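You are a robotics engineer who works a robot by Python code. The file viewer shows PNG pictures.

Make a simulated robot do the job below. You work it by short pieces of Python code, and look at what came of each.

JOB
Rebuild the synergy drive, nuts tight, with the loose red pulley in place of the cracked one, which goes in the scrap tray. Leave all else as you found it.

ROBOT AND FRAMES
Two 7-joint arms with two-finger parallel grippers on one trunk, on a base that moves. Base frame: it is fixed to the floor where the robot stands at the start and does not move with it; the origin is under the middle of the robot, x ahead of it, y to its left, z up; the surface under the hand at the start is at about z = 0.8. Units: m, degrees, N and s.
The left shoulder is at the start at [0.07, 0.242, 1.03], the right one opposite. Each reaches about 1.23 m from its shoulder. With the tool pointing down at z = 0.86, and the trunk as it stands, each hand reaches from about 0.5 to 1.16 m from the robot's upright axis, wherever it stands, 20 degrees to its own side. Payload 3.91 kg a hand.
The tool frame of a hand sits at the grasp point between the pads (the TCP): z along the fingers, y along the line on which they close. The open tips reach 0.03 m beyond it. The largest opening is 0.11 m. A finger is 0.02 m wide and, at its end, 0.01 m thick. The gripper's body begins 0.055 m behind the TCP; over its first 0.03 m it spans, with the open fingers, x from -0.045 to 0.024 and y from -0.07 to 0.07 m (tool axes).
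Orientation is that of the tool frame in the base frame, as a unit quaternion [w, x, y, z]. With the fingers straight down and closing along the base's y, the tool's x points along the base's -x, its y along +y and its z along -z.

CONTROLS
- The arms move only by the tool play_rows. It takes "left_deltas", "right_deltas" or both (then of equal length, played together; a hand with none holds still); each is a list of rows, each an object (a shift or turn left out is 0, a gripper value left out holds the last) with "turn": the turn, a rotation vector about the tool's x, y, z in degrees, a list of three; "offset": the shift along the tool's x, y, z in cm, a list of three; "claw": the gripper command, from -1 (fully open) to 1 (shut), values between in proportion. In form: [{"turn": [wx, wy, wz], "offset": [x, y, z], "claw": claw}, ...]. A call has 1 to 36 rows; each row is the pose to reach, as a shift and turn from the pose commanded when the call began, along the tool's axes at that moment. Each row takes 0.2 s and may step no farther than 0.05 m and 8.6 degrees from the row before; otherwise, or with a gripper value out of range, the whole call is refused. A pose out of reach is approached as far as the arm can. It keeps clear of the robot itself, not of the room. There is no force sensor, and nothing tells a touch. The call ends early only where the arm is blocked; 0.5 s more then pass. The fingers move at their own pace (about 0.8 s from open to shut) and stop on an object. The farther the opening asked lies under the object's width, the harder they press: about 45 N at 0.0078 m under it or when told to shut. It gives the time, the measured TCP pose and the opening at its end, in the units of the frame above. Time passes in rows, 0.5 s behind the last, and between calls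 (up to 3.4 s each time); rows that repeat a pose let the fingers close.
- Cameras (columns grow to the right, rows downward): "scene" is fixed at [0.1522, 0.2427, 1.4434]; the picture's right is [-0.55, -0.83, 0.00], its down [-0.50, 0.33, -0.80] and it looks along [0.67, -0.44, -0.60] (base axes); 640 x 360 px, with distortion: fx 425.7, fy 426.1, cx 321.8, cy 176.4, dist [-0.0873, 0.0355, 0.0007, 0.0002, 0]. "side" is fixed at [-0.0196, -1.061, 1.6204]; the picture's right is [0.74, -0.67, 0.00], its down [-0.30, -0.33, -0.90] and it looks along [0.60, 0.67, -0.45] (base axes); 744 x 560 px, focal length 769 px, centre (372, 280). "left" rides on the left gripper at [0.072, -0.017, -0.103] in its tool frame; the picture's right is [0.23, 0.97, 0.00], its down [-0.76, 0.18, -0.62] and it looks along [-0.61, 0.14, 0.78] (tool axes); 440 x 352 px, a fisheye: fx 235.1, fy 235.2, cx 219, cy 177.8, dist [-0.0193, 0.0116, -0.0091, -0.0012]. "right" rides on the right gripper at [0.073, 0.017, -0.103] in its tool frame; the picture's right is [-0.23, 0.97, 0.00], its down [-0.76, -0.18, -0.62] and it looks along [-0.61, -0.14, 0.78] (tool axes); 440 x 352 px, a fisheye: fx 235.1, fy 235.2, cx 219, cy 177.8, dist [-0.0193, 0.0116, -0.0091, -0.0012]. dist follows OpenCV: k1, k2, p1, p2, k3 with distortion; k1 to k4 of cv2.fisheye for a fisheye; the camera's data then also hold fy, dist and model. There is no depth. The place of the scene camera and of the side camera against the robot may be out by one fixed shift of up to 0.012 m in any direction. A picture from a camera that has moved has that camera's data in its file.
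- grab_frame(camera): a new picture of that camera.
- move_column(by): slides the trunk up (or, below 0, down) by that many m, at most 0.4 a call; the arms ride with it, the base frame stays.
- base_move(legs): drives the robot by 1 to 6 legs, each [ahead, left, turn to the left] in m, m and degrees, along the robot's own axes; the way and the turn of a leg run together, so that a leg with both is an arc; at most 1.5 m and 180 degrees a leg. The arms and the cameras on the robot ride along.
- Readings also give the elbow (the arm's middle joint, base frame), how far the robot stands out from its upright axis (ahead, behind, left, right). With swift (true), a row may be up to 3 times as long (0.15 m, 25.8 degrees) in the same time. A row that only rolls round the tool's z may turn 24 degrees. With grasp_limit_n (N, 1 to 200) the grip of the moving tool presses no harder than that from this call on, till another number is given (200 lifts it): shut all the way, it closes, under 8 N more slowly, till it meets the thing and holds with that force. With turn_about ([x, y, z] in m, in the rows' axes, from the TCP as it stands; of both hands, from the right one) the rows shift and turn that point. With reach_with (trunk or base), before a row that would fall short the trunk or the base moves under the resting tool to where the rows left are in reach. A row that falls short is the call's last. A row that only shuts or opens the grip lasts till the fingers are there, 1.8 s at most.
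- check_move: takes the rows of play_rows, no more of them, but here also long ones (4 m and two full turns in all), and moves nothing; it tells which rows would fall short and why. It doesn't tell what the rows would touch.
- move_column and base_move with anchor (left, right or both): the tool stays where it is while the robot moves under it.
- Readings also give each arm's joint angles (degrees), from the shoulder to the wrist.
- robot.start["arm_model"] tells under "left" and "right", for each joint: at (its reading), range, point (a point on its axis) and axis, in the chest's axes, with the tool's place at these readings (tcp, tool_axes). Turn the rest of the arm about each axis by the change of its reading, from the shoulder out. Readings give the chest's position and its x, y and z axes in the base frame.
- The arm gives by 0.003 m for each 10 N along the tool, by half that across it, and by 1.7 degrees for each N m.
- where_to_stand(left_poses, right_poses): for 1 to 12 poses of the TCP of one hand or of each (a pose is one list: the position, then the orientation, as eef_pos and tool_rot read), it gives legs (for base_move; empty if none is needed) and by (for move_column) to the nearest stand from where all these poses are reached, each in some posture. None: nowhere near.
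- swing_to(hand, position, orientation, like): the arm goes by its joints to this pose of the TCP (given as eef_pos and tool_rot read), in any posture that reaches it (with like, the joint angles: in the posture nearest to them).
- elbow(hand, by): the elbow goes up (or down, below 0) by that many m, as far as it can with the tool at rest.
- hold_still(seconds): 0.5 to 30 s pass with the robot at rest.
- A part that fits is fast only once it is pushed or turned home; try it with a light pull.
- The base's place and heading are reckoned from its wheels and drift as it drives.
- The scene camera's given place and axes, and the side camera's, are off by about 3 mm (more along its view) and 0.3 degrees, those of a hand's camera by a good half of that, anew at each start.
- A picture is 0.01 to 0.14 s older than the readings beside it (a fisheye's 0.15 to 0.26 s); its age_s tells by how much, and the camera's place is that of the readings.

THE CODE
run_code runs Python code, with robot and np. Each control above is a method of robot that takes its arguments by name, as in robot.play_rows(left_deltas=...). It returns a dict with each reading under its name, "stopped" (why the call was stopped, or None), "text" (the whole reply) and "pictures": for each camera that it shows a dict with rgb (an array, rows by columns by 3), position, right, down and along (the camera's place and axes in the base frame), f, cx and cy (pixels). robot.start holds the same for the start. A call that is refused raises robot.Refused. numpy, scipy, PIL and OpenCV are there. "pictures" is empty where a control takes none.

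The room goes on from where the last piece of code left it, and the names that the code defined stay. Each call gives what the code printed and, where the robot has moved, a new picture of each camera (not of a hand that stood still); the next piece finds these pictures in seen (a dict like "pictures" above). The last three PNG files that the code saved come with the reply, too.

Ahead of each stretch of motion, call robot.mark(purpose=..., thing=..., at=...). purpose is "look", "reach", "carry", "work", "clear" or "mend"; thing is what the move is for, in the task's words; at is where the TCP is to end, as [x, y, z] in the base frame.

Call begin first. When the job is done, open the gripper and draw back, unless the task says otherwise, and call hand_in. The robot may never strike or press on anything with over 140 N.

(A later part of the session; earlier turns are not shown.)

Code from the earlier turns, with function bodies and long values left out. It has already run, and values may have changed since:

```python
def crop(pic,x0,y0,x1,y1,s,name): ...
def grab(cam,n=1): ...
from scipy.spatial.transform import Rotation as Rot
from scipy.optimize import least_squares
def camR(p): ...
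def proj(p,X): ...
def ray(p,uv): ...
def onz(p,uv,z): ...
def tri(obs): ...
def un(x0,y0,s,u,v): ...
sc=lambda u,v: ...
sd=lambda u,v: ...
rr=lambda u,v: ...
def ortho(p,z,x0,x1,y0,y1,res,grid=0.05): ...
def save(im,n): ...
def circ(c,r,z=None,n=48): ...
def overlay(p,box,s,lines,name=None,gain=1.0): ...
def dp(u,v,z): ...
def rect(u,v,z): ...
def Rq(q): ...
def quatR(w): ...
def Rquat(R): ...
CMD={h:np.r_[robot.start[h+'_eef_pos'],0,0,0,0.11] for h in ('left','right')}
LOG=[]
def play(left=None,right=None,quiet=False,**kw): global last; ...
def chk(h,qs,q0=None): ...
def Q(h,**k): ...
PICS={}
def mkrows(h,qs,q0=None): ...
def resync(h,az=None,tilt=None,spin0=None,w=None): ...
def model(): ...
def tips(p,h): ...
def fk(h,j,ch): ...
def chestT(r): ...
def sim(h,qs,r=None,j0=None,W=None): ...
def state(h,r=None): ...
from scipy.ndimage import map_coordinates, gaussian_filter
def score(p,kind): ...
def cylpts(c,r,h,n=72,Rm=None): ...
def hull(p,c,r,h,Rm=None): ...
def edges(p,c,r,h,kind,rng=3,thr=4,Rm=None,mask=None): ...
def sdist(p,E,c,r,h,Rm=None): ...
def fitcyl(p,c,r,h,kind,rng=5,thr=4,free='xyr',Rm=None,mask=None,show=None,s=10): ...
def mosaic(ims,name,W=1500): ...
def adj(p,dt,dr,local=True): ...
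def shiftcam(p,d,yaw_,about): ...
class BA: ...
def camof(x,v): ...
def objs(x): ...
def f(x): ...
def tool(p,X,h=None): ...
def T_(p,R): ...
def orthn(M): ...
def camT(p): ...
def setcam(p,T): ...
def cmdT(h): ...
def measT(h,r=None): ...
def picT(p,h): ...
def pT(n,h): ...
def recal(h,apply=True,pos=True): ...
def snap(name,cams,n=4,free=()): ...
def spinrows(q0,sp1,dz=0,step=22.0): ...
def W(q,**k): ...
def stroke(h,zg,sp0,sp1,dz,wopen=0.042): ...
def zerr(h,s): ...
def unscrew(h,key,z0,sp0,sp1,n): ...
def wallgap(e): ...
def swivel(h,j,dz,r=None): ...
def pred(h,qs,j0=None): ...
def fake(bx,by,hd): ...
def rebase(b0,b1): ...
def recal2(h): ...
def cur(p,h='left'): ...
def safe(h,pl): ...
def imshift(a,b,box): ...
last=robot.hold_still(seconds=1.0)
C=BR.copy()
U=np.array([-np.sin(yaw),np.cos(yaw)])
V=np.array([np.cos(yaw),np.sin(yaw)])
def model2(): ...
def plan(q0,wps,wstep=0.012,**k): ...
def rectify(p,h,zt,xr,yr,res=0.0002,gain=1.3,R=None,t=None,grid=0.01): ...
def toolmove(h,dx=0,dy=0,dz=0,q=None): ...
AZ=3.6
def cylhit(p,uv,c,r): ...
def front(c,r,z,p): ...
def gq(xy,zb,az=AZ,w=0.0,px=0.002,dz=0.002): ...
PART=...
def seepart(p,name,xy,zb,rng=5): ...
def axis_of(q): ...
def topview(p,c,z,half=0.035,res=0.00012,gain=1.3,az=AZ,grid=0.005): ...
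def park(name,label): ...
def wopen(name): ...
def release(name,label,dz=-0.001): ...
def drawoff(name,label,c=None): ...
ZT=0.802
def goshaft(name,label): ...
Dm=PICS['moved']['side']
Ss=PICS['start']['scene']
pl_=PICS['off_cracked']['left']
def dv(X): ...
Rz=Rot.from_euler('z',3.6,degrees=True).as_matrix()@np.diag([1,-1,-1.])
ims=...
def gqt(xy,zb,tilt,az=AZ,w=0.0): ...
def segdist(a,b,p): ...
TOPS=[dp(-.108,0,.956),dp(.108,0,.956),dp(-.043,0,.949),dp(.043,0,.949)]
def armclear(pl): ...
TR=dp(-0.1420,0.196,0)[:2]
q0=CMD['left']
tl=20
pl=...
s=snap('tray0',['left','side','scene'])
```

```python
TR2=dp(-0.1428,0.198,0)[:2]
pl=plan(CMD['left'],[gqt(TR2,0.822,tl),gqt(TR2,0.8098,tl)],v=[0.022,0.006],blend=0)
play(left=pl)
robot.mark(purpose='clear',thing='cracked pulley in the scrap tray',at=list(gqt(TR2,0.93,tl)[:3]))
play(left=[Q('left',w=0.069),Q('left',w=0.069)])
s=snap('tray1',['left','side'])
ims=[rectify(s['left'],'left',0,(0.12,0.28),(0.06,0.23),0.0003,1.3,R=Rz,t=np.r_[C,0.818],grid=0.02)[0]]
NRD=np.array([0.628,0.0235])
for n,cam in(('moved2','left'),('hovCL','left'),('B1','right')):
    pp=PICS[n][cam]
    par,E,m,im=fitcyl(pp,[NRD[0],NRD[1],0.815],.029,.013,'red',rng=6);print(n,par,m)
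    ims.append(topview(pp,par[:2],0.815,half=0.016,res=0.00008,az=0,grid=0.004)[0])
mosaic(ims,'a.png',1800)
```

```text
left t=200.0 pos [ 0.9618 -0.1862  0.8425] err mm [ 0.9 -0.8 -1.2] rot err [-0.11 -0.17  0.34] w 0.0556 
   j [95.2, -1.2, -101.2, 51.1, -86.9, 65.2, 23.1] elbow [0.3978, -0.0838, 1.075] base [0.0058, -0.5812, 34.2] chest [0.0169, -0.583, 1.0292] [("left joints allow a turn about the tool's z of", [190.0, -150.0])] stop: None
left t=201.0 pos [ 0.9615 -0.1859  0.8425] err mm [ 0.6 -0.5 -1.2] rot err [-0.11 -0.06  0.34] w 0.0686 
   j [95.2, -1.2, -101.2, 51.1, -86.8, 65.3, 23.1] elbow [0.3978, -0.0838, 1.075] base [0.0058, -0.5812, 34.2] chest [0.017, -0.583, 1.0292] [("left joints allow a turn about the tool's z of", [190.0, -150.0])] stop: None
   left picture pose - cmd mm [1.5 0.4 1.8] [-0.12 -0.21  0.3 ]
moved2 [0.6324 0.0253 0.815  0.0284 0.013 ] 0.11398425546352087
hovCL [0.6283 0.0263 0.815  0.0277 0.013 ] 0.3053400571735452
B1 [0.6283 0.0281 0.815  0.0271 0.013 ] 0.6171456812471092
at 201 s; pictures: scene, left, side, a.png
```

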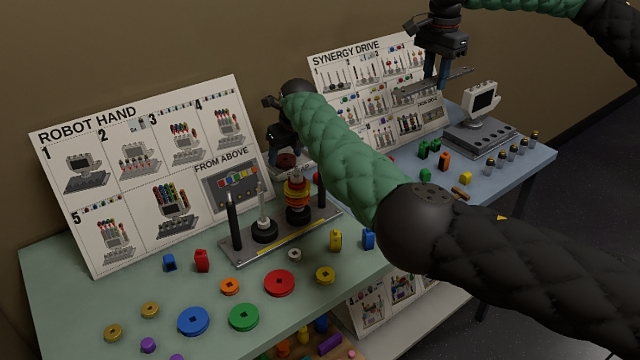

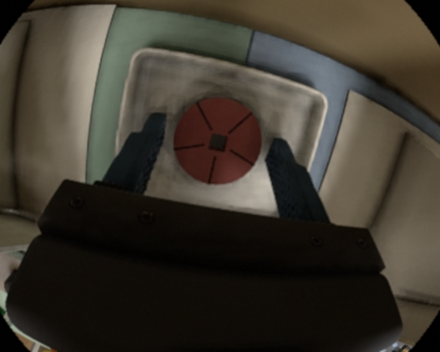

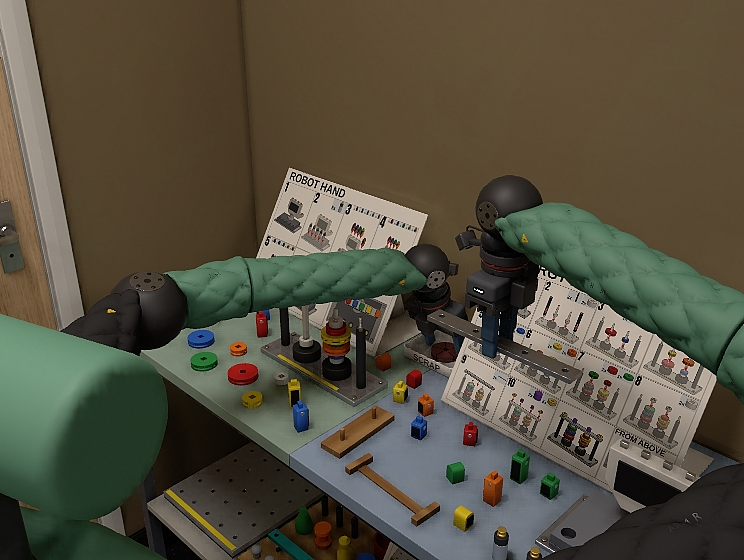

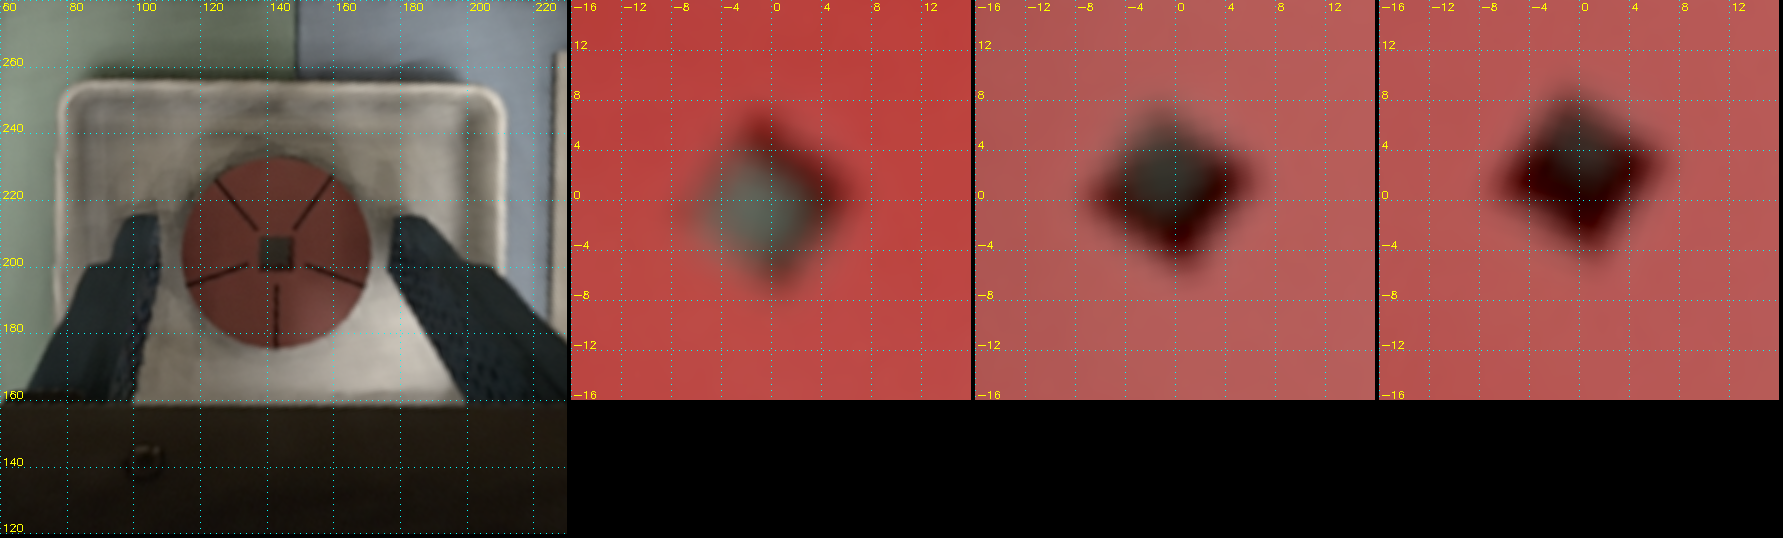

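```python
from scipy.special import erf
def fitsq(p,c,z,az,a0,ch,half=0.011,size=0.0102):
    """blurred square in the top view; returns centre offset (along az, left), yaw (deg, anticlockwise from az), side"""
    im,raw,xs,ys=topview(p,c,z,half=half,res=0.0003,az=az,grid=0)
    A=ch(raw.astype(float));X,Y=np.meshgrid(xs*1000,-ys*1000,indexing='ij')
    def res(t):
        a=np.radians(t[2]);u=(X-t[0])*np.cos(a)+(Y-t[1])*np.sin(a);v=-(X-t[0])*np.sin(a)+(Y-t[1])*np.cos(a);s_=t[4]*1.414
        M=0.25*(erf((u+t[3]/2)/s_)-erf((u-t[3]/2)/s_))*(erf((v+t[3]/2)/s_)-erf((v-t[3]/2)/s_))
        B=np.stack([M,M*X,M*Y,1-M,(1-M)*X,(1-M)*Y,(1-M)*X*X],-1).reshape(-1,7);co=np.linalg.lstsq(B,A.ravel(),rcond=None)[0]
        return B@co-A.ravel()
    o=least_squares(res,[0,0,a0,size*1000,0.7],x_scale=[1,1,5,1,.3]);return o.x
chred=lambda r:r[...,0]-0.5*r[...,1]
for n,cam,c_ in(('moved2','left',[.6324,.0253]),('hovCL','left',[.629,.0263]),('B1','right',[.630,.0281])):
    print(n,fitsq(PICS[n][cam],np.array(c_),0.815,0,53,chred))
AZR=53.0;NRD=np.array([0.6295,0.0255])
PART['red']['r']=0.029;w=0.071
robot.mark(purpose='reach',thing='loose red pulley',at=list(gq(NRD,ZT,az=AZR)[:3]))
q0=CMD['left']
pl=plan(q0,[gqt(TR2,0.94,tl,w=0.069),gqt(dp(-0.142,0.08,0)[:2],1.0,25,w=0.069),gq(dp(-0.02,-0.07,0)[:2],0.995,az=22,w=0.069),gq(NRD,0.90,az=AZR,w=0.069),gq(NRD,ZT+0.03,az=AZR,w=0.069)],v=[0.028,0.032,0.035,0.035,0.02],blend=[0.03,0.04,0.04,0.025])
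print(np.round([dv(q[:3]) for q in pl],3));armclear(pl)
play(left=safe('left',pl+[pl[-1]]))
s=snap('hovRed',['left','side','scene']);par,im=seepart(s['left'],'red',NRD,ZT)
sq=fitsq(s['left'],par[:2],ZT+.013,AZR,0,chred);print(sq)
mosaic([topview(s['left'],par[:2],ZT+.013,az=AZR)[0],overlay(s['side'],(390,320,470,390),7,[],None,1.5)],'a.png')
```

```text
moved2 [-0.3108  0.2809 53.4052  9.9828  1.6861]
hovCL [ 0.3068  0.3893 55.0445  9.5284  1.5066]
B1 [ 0.4901  0.0197 54.4019  9.6283  1.518 ]
[[ 0.196 -0.143  0.852]
 [ 0.196 -0.143  0.875]
 [ 0.196 -0.143  0.903]
 [ 0.196 -0.143  0.931]
 [ 0.194 -0.143  0.959]
 [ 0.177 -0.143  0.983]
 [ 0.148 -0.142  0.997]
 [ 0.12  -0.142  1.011]
 [ 0.09  -0.14   1.024]
 [ 0.06  -0.129  1.032]
 [ 0.032 -0.109  1.032]
 [ 0.005 -0.087  1.031]
 [-0.023 -0.066  1.03 ]
 [-0.05  -0.044  1.029]
 [-0.075 -0.02   1.021]
 [-0.091  0.005  1.003]
 [-0.102  0.029  0.981]
 [-0.114  0.054  0.959]
 [-0.124  0.075  0.936]
 [-0.127  0.082  0.912]
 [-0.127  0.082  0.892]
 [-0.127  0.082  0.873]
 [-0.127  0.082  0.865]]
forearm axis to post tops, least 0.086 elbow end [0.118 0.145 1.157]
   rows 24 wall gap 0.208 j7 [20. 91.] end j [ 108.   37. -112.  105. -110.   74.   91.]
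left t=206.0 pos [0.6226 0.0163 0.8629] err mm [-1.9 -2.6 -2.1] rot err [-0.    0.06  0.14] w 0.0686 
   j [108.1, 36.8, -113.2, 105.0, -110.5, 73.1, 91.7] elbow [0.1167, 0.1435, 1.1579] base [0.0058, -0.5812, 34.2] chest [0.0134, -0.5812, 1.0293] [("left joints allow a turn about the tool's z of", [270.0, -90.0])] stop: None
   left picture pose - cmd mm [ 0.6 -1.1 -1.3] [-0.04 -0.02  0.13]
   red [0.6291 0.0263 0.815  0.0286 0.013 ] res 0.10 off mm [-0.41  0.78]
[-0.0586  0.1397  1.1944  9.6168  1.0861]
at 206 s; pictures: scene, left, side, a.png
```

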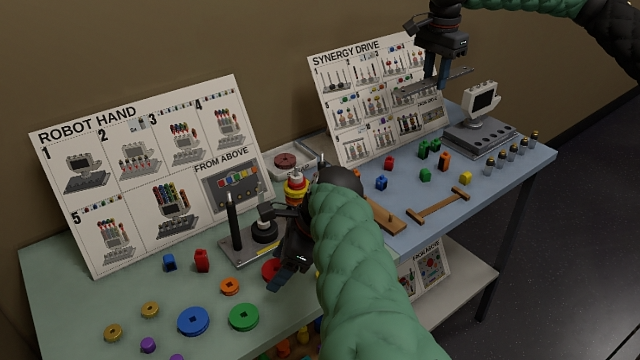

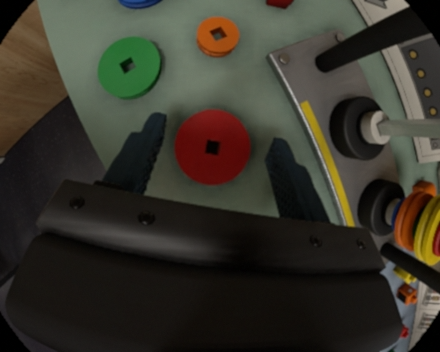

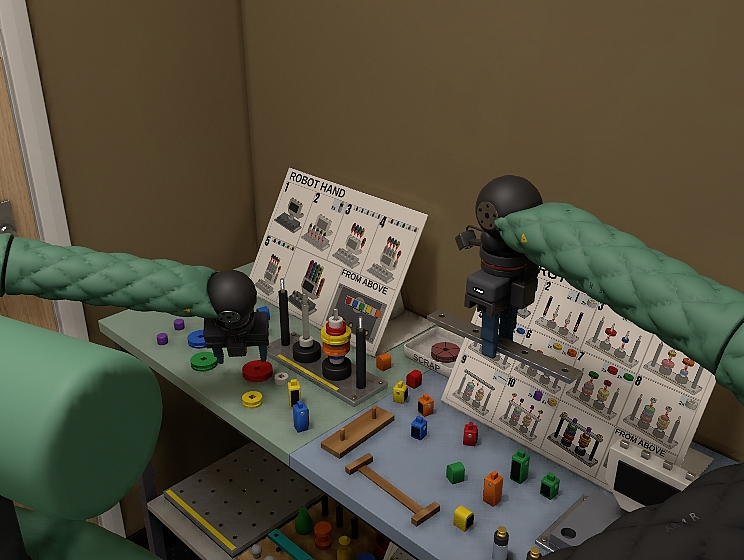

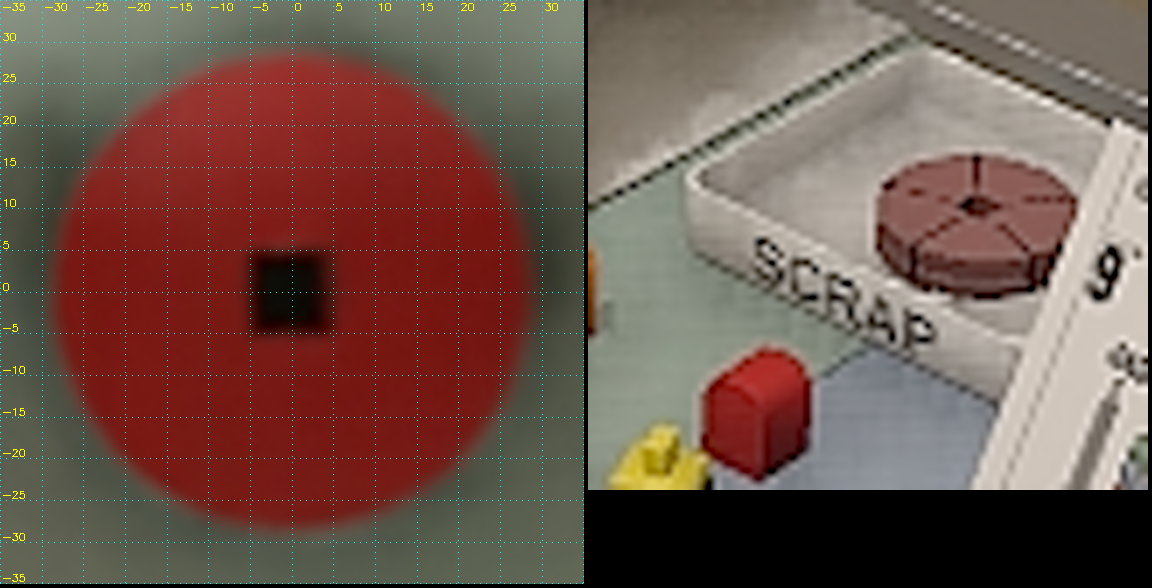

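```python
CH={'green':lambda r:r[...,1],'orange':lambda r:r[...,0],'blue':lambda r:r[...,2],'yellow':lambda r:r[...,0]+r[...,1],'white':lambda r:r.sum(-1),'red':chred}
for n in('white','green','orange','blue','yellow'):
    pf=PART[n]['parkfit'];print(n,fitsq(PICS['park_'+n]['left'],pf[:2],pf[2],AZ,0,CH[n]), fitsq(PICS['rel_'+n]['left'],pf[:2],pf[2],AZ,0,CH[n],half=0.009 if n=='white' else 0.011))
AZR=54.2;NRD=par[:2].copy();ZT=0.801
qg=gq(NRD,ZT,az=AZR,w=0.069)
play(left=plan(CMD['left'],[qg],v=0.010)+[W(qg,w=0)])
s=snap('grip_red',['left']);par,im=seepart(s['left'],'red',NRD,ZT)
sq=fitsq(s['left'],par[:2],ZT+.013,AZR,0,chred);print(sq)
mosaic([topview(s['left'],NRD,ZT+.013,az=AZR)[0]],'a.png')
```

```text
white [-0.1156  0.5644 -3.3986  9.3372  0.5159] [-0.0747  0.6432 -2.0401  9.5364  0.5787]
green [-0.188   0.0209 -1.7581 10.1335  0.6798] [-0.1858  0.218  -1.1541 10.1915  0.6886]
orange [-0.1959  0.2583 -0.9578  9.7119  0.7409] [-0.1609  0.5126 -0.2915  9.5737  0.7028]
blue [-0.2778  0.1273  0.0299 10.0744  0.7677] [-0.2148  0.2243 -0.5612 10.0193  0.7807]
yellow [-0.1537  0.2115 -2.625   9.7582  0.6544] [-0.1744  0.2785 -2.356   9.7566  0.6485]
left t=208.1 pos [0.6235 0.0184 0.844 ] err mm [-0.7 -1.1 10. ] rot err [ 0.4  -0.71  0.38] w 0.0001 
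   j [107.2, 36.4, -114.3, 104.9, -112.2, 72.4, 94.3] elbow [0.1254, 0.1444, 1.1504] base [0.0058, -0.5812, 34.2] chest [0.0118, -0.5844, 1.028] [("left joints allow a turn about the tool's z of", [270.0, -80.0])] stop: None
   left picture pose - cmd mm [-2.4 -0.9 10.3] [ 0.36 -0.6   0.4 ]
   red [0.6499 0.0224 0.814  0.0254 0.013 ] res 0.14 off mm [20.79 -3.89]
[-1.7105 -0.6489 -3.0755  8.3498  0.7981]
at 208 s; pictures: scene, left, side, a.png
```

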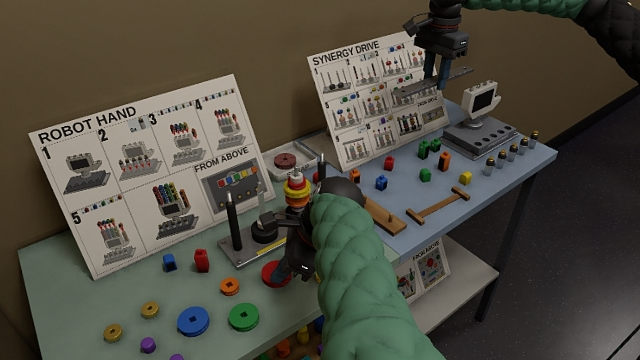

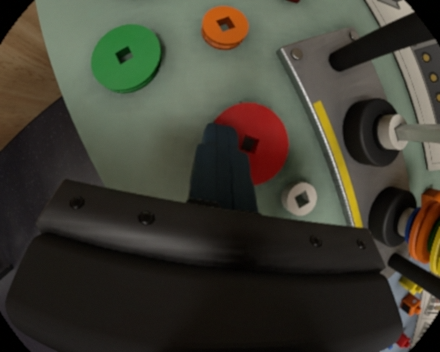

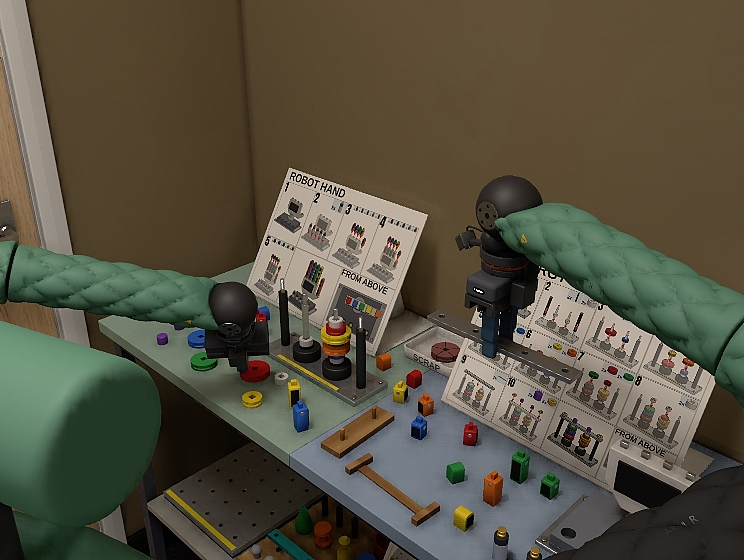

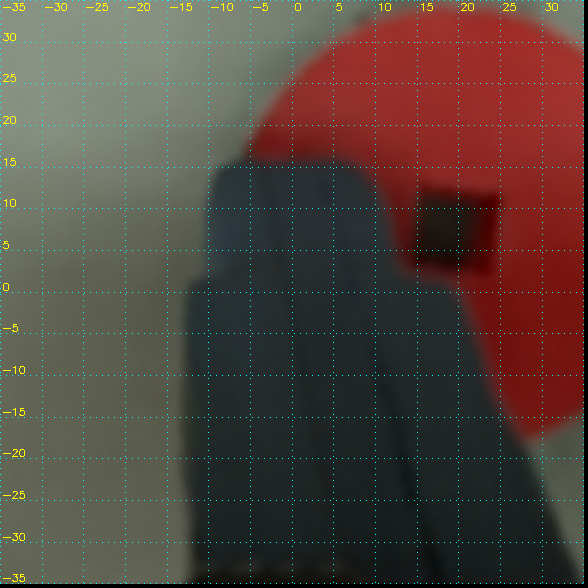

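```python
qprev=LOG[-2]['cmd']['left'];print(qprev,qg)
rows=plan(qprev,[qg],v=0.010)+[W(qg,w=0)]
for r_ in mkrows('left',rows,qprev): print(r_)
print(last['text'])
s=snap('fail',['side','scene'])
mosaic([overlay(PICS['hovRed']['side'],(195,305,315,435),5,[],None,1.5),overlay(s['side'],(195,305,315,435),5,tips(s['side'],'left'),None,1.5),overlay(PICS['hovRed']['scene'],(240,200,380,320),5,[],None,1.5),overlay(s['scene'],(240,200,380,320),5,tips(s['scene'],'left'),None,1.5)],'a.png',1500)
```

```text
[  0.6245   0.0189   0.865   53.      30.     180.       0.069 ] [  0.6242   0.0195   0.834   54.2     30.     180.       0.069 ]
{'turn': [0.0343, 0.0, -0.0594], 'offset': [-0.0867, -0.0036, 0.1545], 'claw': -0.25454545454545463}
{'turn': [0.1371, 0.0, -0.2374], 'offset': [-0.3466, -0.0142, 0.6177], 'claw': -0.25454545454545463}
{'turn': [0.3, 0.0, -0.5196], 'offset': [-0.7585, -0.0311, 1.3519], 'claw': -0.25454545454545463}
{'turn': [0.4629, -0.0, -0.8018], 'offset': [-1.1704, -0.048, 2.086], 'claw': -0.25454545454545463}
{'turn': [0.5657, 0.0, -0.9798], 'offset': [-1.4303, -0.0587, 2.5492], 'claw': -0.25454545454545463}
{'turn': [0.6, 0.0, -1.0392], 'offset': [-1.517, -0.0622, 2.7037], 'claw': -0.25454545454545463}
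{'turn': [0.6, 0.0, -1.0392], 'offset': [-1.517, -0.0622, 2.7037], 'claw': 1.0}
time: 208.1
left_eef_pos: [0.6235, 0.0184, 0.844]
left_tool_rot: [-0.119, 0.857, 0.443, 0.237]
left_gripper_width: 0.0001
left_joint angles: [107.2, 36.4, -114.3, 104.9, -112.2, 72.4, 94.3]
left_elbow: [0.1254, 0.1444, 1.1504]
right_eef_pos: [0.7554, -0.4719, 1.0625]
right_tool_rot: [0.001, 0.684, 0.729, 0.001]
right_gripper_width: 0.0291
right_joint angles: [119.4, 59.1, -100.9, 110.6, -71.4, 98.1, -8.0]
right_elbow: [0.6743, -0.9625, 1.1741]
left joints allow a turn about the tool's z of: [270.0, -80.0]
trunk travel left (down, up): [-0.475, 0.465]
robot x, y, heading: [0.0058, -0.5812, 34.2]
stands out: [0.876, 0.27, 0.626, 0.779]
chest position: [0.0118, -0.5844, 1.028]
chest axes: [[0.8267, 0.5626, -0.007], [-0.5626, 0.8267, 0.002], [0.0069, 0.0022, 1.0]]
at 208 s; pictures: a.png
```

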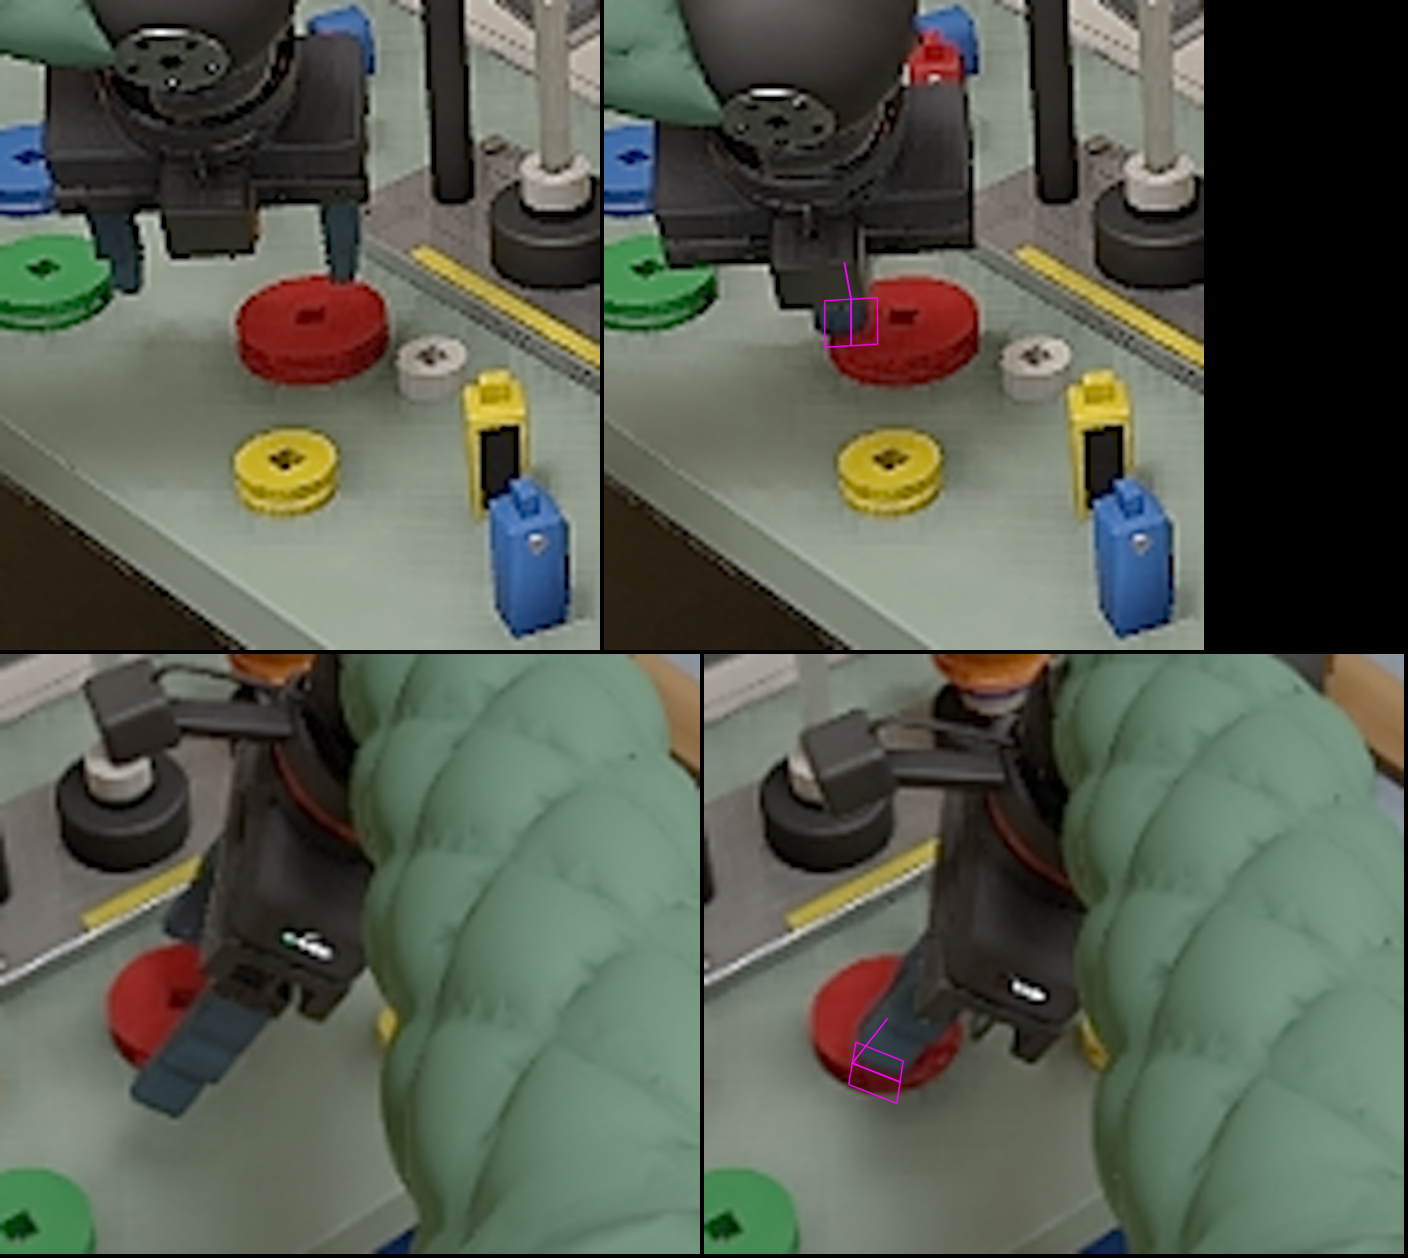

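```python
def sidexy(p,name,xy0,ref=None):
    d=PART[name];par,E,m,im=fitcyl(p,[xy0[0],xy0[1],0.813],d['r'],d['h'],d['kind'],rng=5,free='xy');return par[:2],m
for n in('tray1','hovRed','fail'):
    print(n,sidexy(PICS[n]['side'],'red',[0.628,0.024] if n=='tray1' else [0.648,0.01]))
ref=sidexy(PICS['tray1']['side'],'red',[0.628,0.024])[0]
NR2=NRD+sidexy(PICS['fail']['side'],'red',[0.648,0.01])[0]-ref;print(NR2)
AZR=52.0
robot.mark(purpose='mend',thing='loose red pulley, which lies aside of where it was',at=list(gq(NR2,ZT,az=AZR)[:3]))
q0=CMD['left']
rows=[W(q0,dz=0.008),W(q0,dz=0.017),W(q0,dz=0.024)]
rows+=plan(W(rows[-1],w=0.069),[gq(NR2,ZT+0.025,az=AZR,w=0.069)],v=0.012)
play(left=rows+[rows[-1]]*2)
s=snap('hovRed2',['left','side','scene']);par,im=seepart(s['left'],'red',NR2,ZT)
sq=fitsq(s['left'],par[:2],ZT+.013,AZR,0,chred);print(sq)
print('side',NRD+sidexy(s['side'],'red',NR2)[0]-ref)
a=np.radians(AZR);d=PART['white']['parkfit'][:2]-par[:2];print('white in grip frame',d@[np.cos(a),np.sin(a)],d@[-np.sin(a),np.cos(a)])
mosaic([topview(s['left'],par[:2],ZT+.013,az=AZR,half=0.07,res=0.00025,grid=0.01)[0],overlay(s['side'],(195,305,315,435),5,[],None,1.5)],'a.png')
```

```text
tray1 (array([0.6234, 0.0221]), np.float64(0.29991368051605605))
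hovRed (array([0.6499, 0.0126]), np.float64(0.2026724719838171))
fail (array([0.6457, 0.0157]), np.float64(0.18994780267269107))
[0.6514 0.0199]
left t=210.2 pos [0.6469 0.0095 0.8578] err mm [ 0.6 -3.8 -1.2] rot err [-0.18 -0.17  0.27] w 0.069 
   j [107.2, 34.8, -112.6, 102.7, -110.2, 72.5, 90.8] elbow [0.1362, 0.138, 1.1503] base [0.0058, -0.5812, 34.2] chest [0.0146, -0.5818, 1.0271] [("left joints allow a turn about the tool's z of", [260.0, -90.0])] stop: None
   left picture pose - cmd mm [-1.5 -2.8 -1.6] [-0.08 -0.14  0.3 ]
   red [0.6524 0.0212 0.814  0.029  0.013 ] res 0.10 off mm [0.94 1.36]
[-0.011   0.1179 -4.5801  9.7584  0.9856]
side [0.6517 0.0204]
white in grip frame -0.03275629448057722 -0.05393976706838306
at 210 s; pictures: scene, left, side, a.png
```

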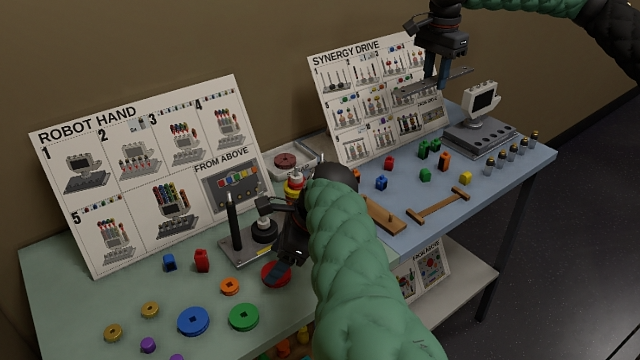

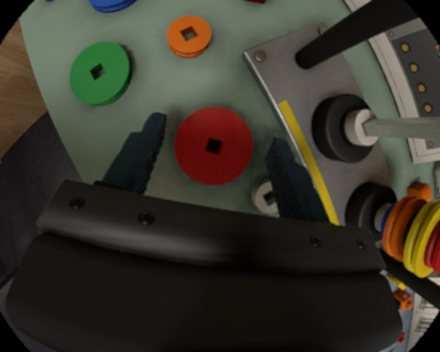

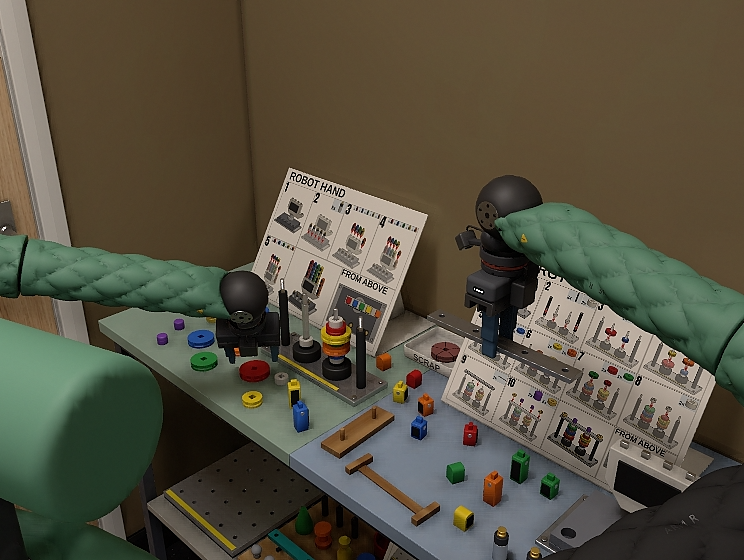

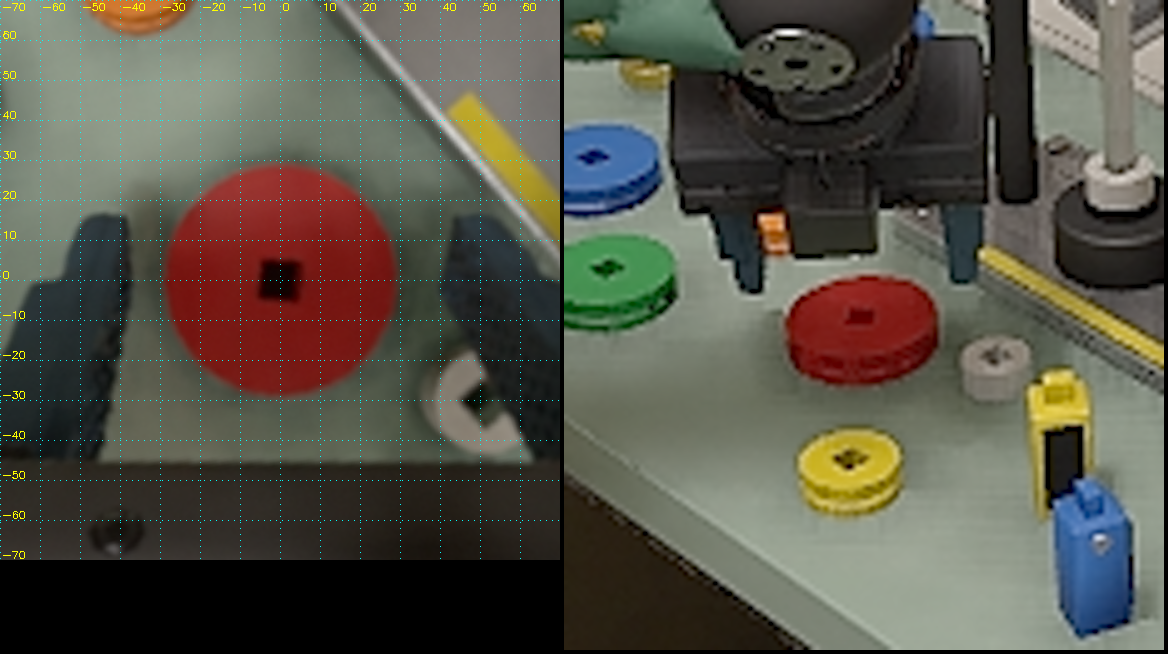

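```python
AZR=48.4;NR2=par[:2]+[-0.0002,-0.0003]
qg=gq(NR2,ZT,az=AZR,w=0.069)
robot.mark(purpose='reach',thing='loose red pulley',at=list(qg[:3]))
play(left=plan(CMD['left'],[qg],v=0.010)+[W(qg,w=0)])
s=snap('grip_red',['left','side']);par,im=seepart(s['left'],'red',NR2,ZT)
sq=fitsq(s['left'],par[:2],ZT+.013,AZR,0,chred);print(sq)
mosaic([topview(s['left'],NR2,ZT+.013,az=AZR)[0],overlay(s['side'],(205,325,305,415),6,[],None,1.5)],'a.png')
```

```text
left t=212.4 pos [0.6466 0.0127 0.834 ] err mm [-0. -2. -0.] rot err [0.01 0.14 0.14] w 0.0563 
   j [105.8, 35.0, -113.7, 102.6, -112.2, 69.5, 88.3] elbow [0.141, 0.1416, 1.1409] base [0.0058, -0.5812, 34.2] chest [0.014, -0.582, 1.0301] [("left joints allow a turn about the tool's z of", [260.0, -90.0])] stop: None
   left picture pose - cmd mm [ 1.2 -1.5 -1.4] [0.12 0.07 0.23]
   red [0.6516 0.0205 0.814  0.029  0.013 ] res 0.10 off mm [-0.58 -0.49]
[-0.0457  0.2703 -1.6972  9.7004  0.8703]
at 212 s; pictures: scene, left, side, a.png
```

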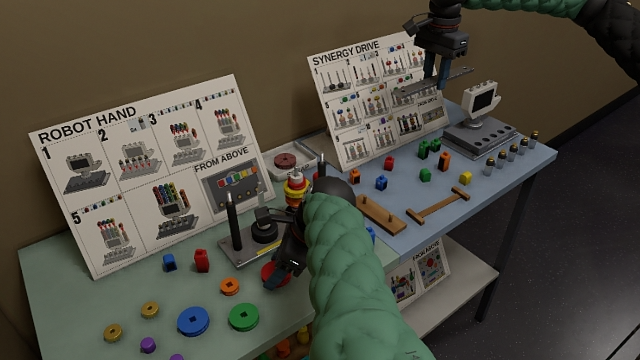

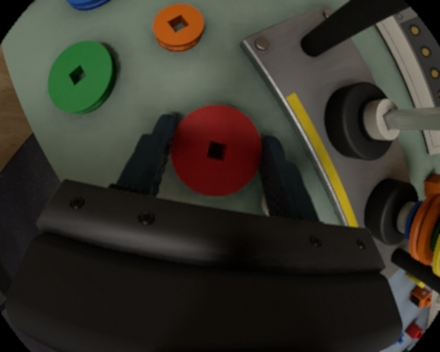

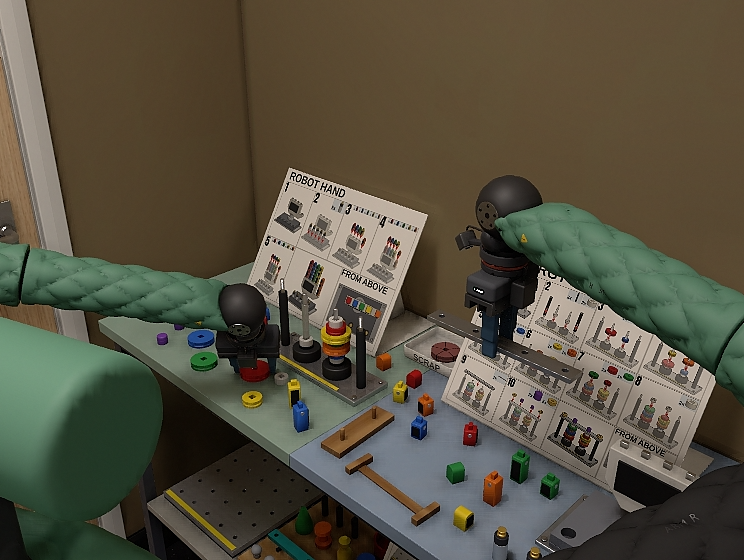

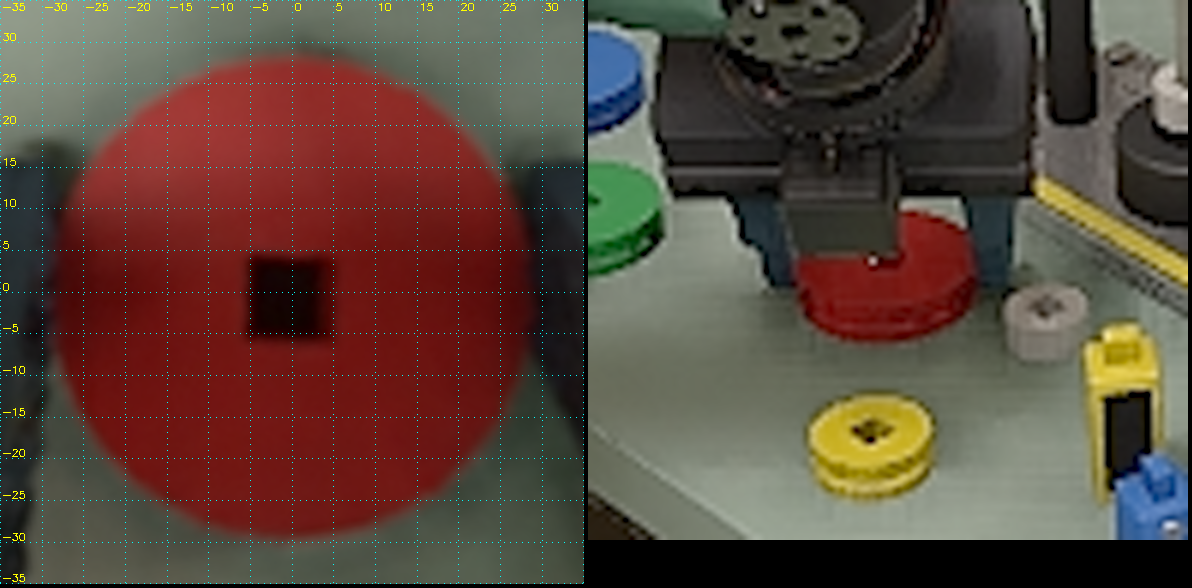

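```python
SHC=np.array([0.7553,-0.0115]);ZH=0.955
def ingrip(name,par,c,az):
    a=np.radians(az);d=par[:2]-c;PART[name]['off']=np.array([d@[np.cos(a),np.sin(a)],d@[-np.sin(a),np.cos(a)]])
ingrip('red',par,NR2,AZR)
def hq(name,xy,zb,az=AZ):
    a=np.radians(az);o=PART[name]['off'];return gq(np.array(xy)-o[0]*np.array([np.cos(a),np.sin(a)])-o[1]*np.array([-np.sin(a),np.cos(a)]),zb,az=az)
def fitref(p):
    """left sleeve top and right spacer, as seen"""
    p['sc_white']=gaussian_filter(p['rgbf'][...,1]+p['rgbf'][...,2],0.4)
    cR=np.r_[SHC-0.086*U,0.927];uvR=proj(p,cR)[0]
    a,E,m,im=fitcyl(p,cR,.0131,.012,'white',rng=3,free='xy',show=True,s=6)
    cL=np.r_[SHC+0.065*U,0.934];uvL=proj(p,cL)[0];e=proj(p,cL+np.r_[0.01*U,0])[0]-uvL
    b_,E,m2,im2=fitcyl(p,cL,.009,.0005,'dark',rng=3,free='xy',show=True,s=6,mask=lambda q:(q-uvL)@e/np.linalg.norm(e)>-3)
    return a[:2],b_[:2],(round(m,2),round(m2,2)),[im,im2]
ims=[]
for n,known in(('hovW',[0.7541,-0.0125]),('at_green',[0.7555,-0.0122]),('at_orange',[0.7545,-0.0108]),('off_green',None),('off_blue',None),('off_cracked',None)):
    a,b_,m,im=fitref(PICS[n]['left']);est=b_+(a-b_)*0.065/0.151;ims+=im
    print(n,a,b_,m,'est',est,None if known is None else np.round((np.array(known)-est)*1000,2))
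mosaic(ims,'b.png')
robot.mark(purpose='carry',thing='new red pulley, onto the left shaft',at=list(hq('red',SHC,.850)[:3]))
q0=CMD['left']
pl=plan(q0,[W(q0,dz=0.06,daz=-6),hq('red',[0.685,0.0],0.965,az=15),hq('red',SHC,0.968),hq('red',SHC,ZH)],v=[0.025,0.03,0.025,0.006],blend=[0.03,0.03,0.008])
play(left=safe('left',pl+[pl[-1]]*2))
def sight(name,zb,az=AZ):
    s=snap('sight_'+name,['left','side']);p=s['left'];c=axis_of(CMD['left'])
    par,im=seepart(p,name,c,zb);a,b_,m,ims=fitref(p);est=b_+(a-b_)*0.065/0.151
    print('   part',par[:2],'shaft est',est,m,'shaft - part mm',np.round((est-par[:2])*1000,2))
    sqr=lambda c,s_,z:np.array([np.r_[c+s_/2*(i*V+j*U),z] for i,j in((1,1),(1,-1),(-1,-1),(-1,1),(1,1))])
    uv=proj(p,np.r_[par[:2],zb])[0];box=(uv[0]-16,uv[1]-16,uv[0]+17,uv[1]+17)
    L=[(sqr(par[:2],.0104,zb+PART[name]['h']),(255,255,0)),circ(np.r_[par[:2],0.948],.0037)]
    mosaic([overlay(p,box,16,[],None,1.8),overlay(p,box,16,L,None,1.8),overlay(s['side'],(280,265,335,325),8,[],None,1.5)]+ims,'a.png',1600)
    return s,par,est
s,par,est=sight('red',ZH)
```

```text
hovW [ 0.7588 -0.0999] [0.7505 0.0513] (np.float64(0.59), np.float64(0.45)) est [ 0.7541 -0.0138] [0.03 1.28]
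at_green [ 0.7598 -0.0974] [0.7518 0.0484] (np.float64(0.84), np.float64(0.5)) est [ 0.7553 -0.0144] [0.23 2.15]
at_orange [ 0.7591 -0.097 ] [0.7509 0.0513] (np.float64(0.2), np.float64(0.53)) est [ 0.7545 -0.0126] [0.03 1.76]
off_green [ 0.7604 -0.0993] [0.7519 0.0519] (np.float64(0.46), np.float64(0.49)) est [ 0.7556 -0.0132] None
off_blue [ 0.7601 -0.0995] [0.7516 0.0523] (np.float64(0.38), np.float64(0.38)) est [ 0.7552 -0.013 ] None
off_cracked [ 0.7599 -0.0987] [0.7511 0.0518] (np.float64(0.36), np.float64(0.5)) est [ 0.7549 -0.013 ] None
   rows 14 wall gap 0.210 j7 [28. 86.] end j [ 108.   31. -102.   88.  -88.   61.   28.]
left t=215.3 pos [ 0.7462 -0.0135  0.9856] err mm [-1.6 -1.4 -2.4] rot err [ 0.05 -0.05  0.21] w 0.0563 
   j [108.0, 31.8, -102.4, 89.0, -89.1, 60.4, 28.8] elbow [0.1603, 0.1251, 1.1701] base [0.0058, -0.5812, 34.2] chest [0.0144, -0.5817, 1.0284] [("left joints allow a turn about the tool's z of", [200.0, -140.0])] stop: None
   left picture pose - cmd mm [-0.4 -0.3 -1.6] [-0.03  0.    0.02]
   red [ 0.7554 -0.0115  0.968   0.0288  0.013 ] res 0.20 off mm [-0.61  0.01]
   part [ 0.7554 -0.0115] shaft est [ 0.757  -0.0135] (np.float64(0.35), np.float64(0.49)) shaft - part mm [ 1.53 -1.97]
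at 215 s; pictures: scene, left, side, b.png, a.png
```

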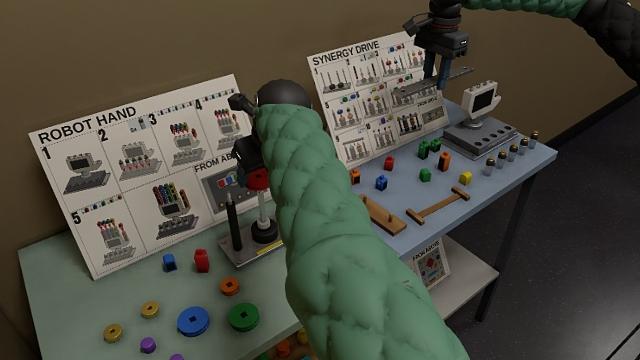

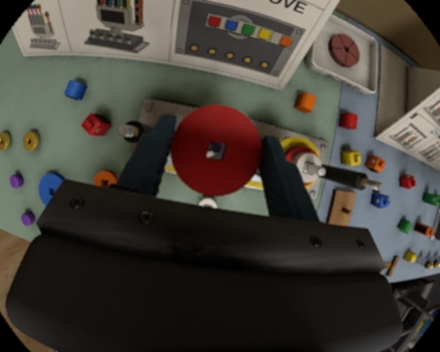

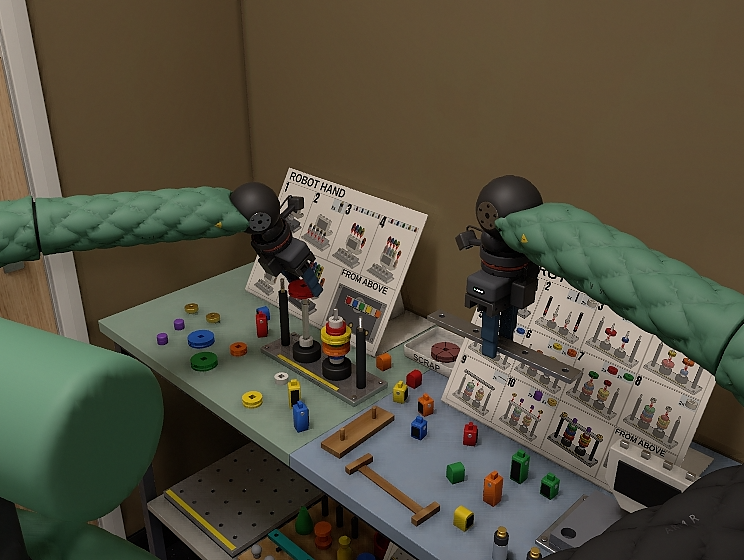

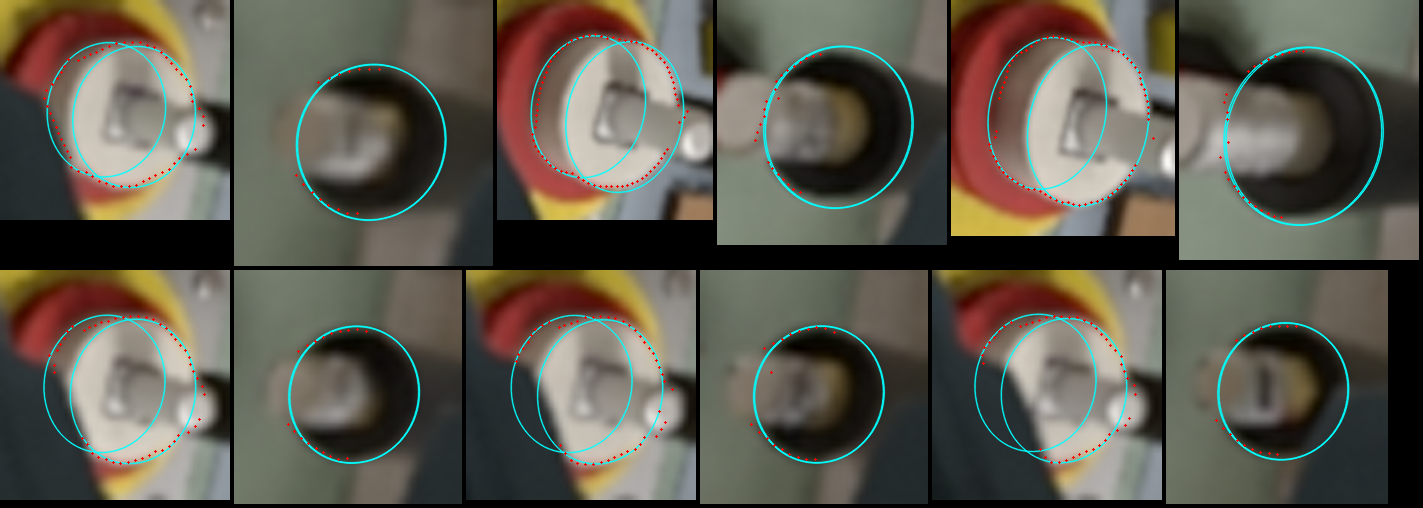

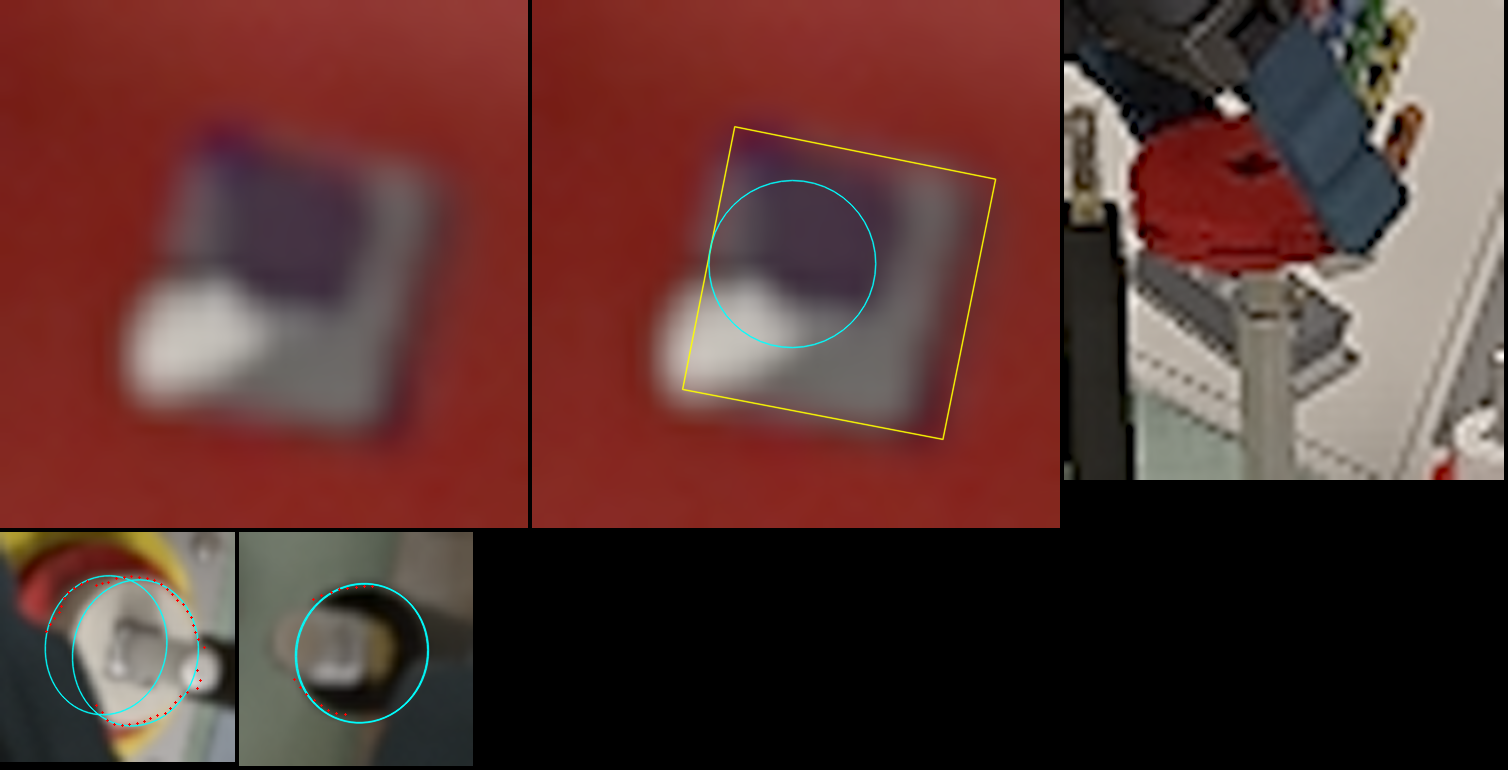

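```python
def enter(name,corr,zstop=0.920,daz=0.0):
    q0=CMD['left'];q1=W(q0,dx=corr[0],dy=corr[1],dz=-0.0015)
    if daz: c=axis_of(q1);q1=gq(c,q1[2]-0.033,az=q1[3]+daz)
    rows=[q1]+plan(q1,[W(q1,z=zstop+0.033)],v=0.006,acc=0.5)
    play(left=rows+[rows[-1]])
    s=snap('enter_'+name,['left','side']);c=axis_of(CMD['left']);par,im=seepart(s['left'],name,c,zstop)
    ez=zerr('left',s);print('   zerr %.1f'%ez)
    mosaic([topview(s['left'],c,zstop+PART[name]['h'])[0],overlay(s['side'],(280,275,340,365),6,[],None,1.5)],'a.png')
    return s,ez
s,ez=enter('red',(0.0017,-0.0004))
```

```text
left t=217.4 pos [ 0.7481 -0.0137  0.952 ] err mm [-1.4 -1.2 -1. ] rot err [0.01 0.31 0.32] w 0.0563 
   j [106.5, 31.5, -103.8, 89.4, -90.7, 58.4, 29.9] elbow [0.1693, 0.1231, 1.1588] base [0.0058, -0.5812, 34.2] chest [0.0133, -0.5817, 1.0298] [("left joints allow a turn about the tool's z of", [200.0, -140.0])] stop: None
   left picture pose - cmd mm [-0.7 -0.9 -0.2] [0.06 0.24 0.22]
   red [ 0.7572 -0.0119  0.933   0.0288  0.013 ] res 0.18 off mm [-0.6   0.08]
   zerr -0.6
at 217 s; pictures: scene, left, side, a.png
```

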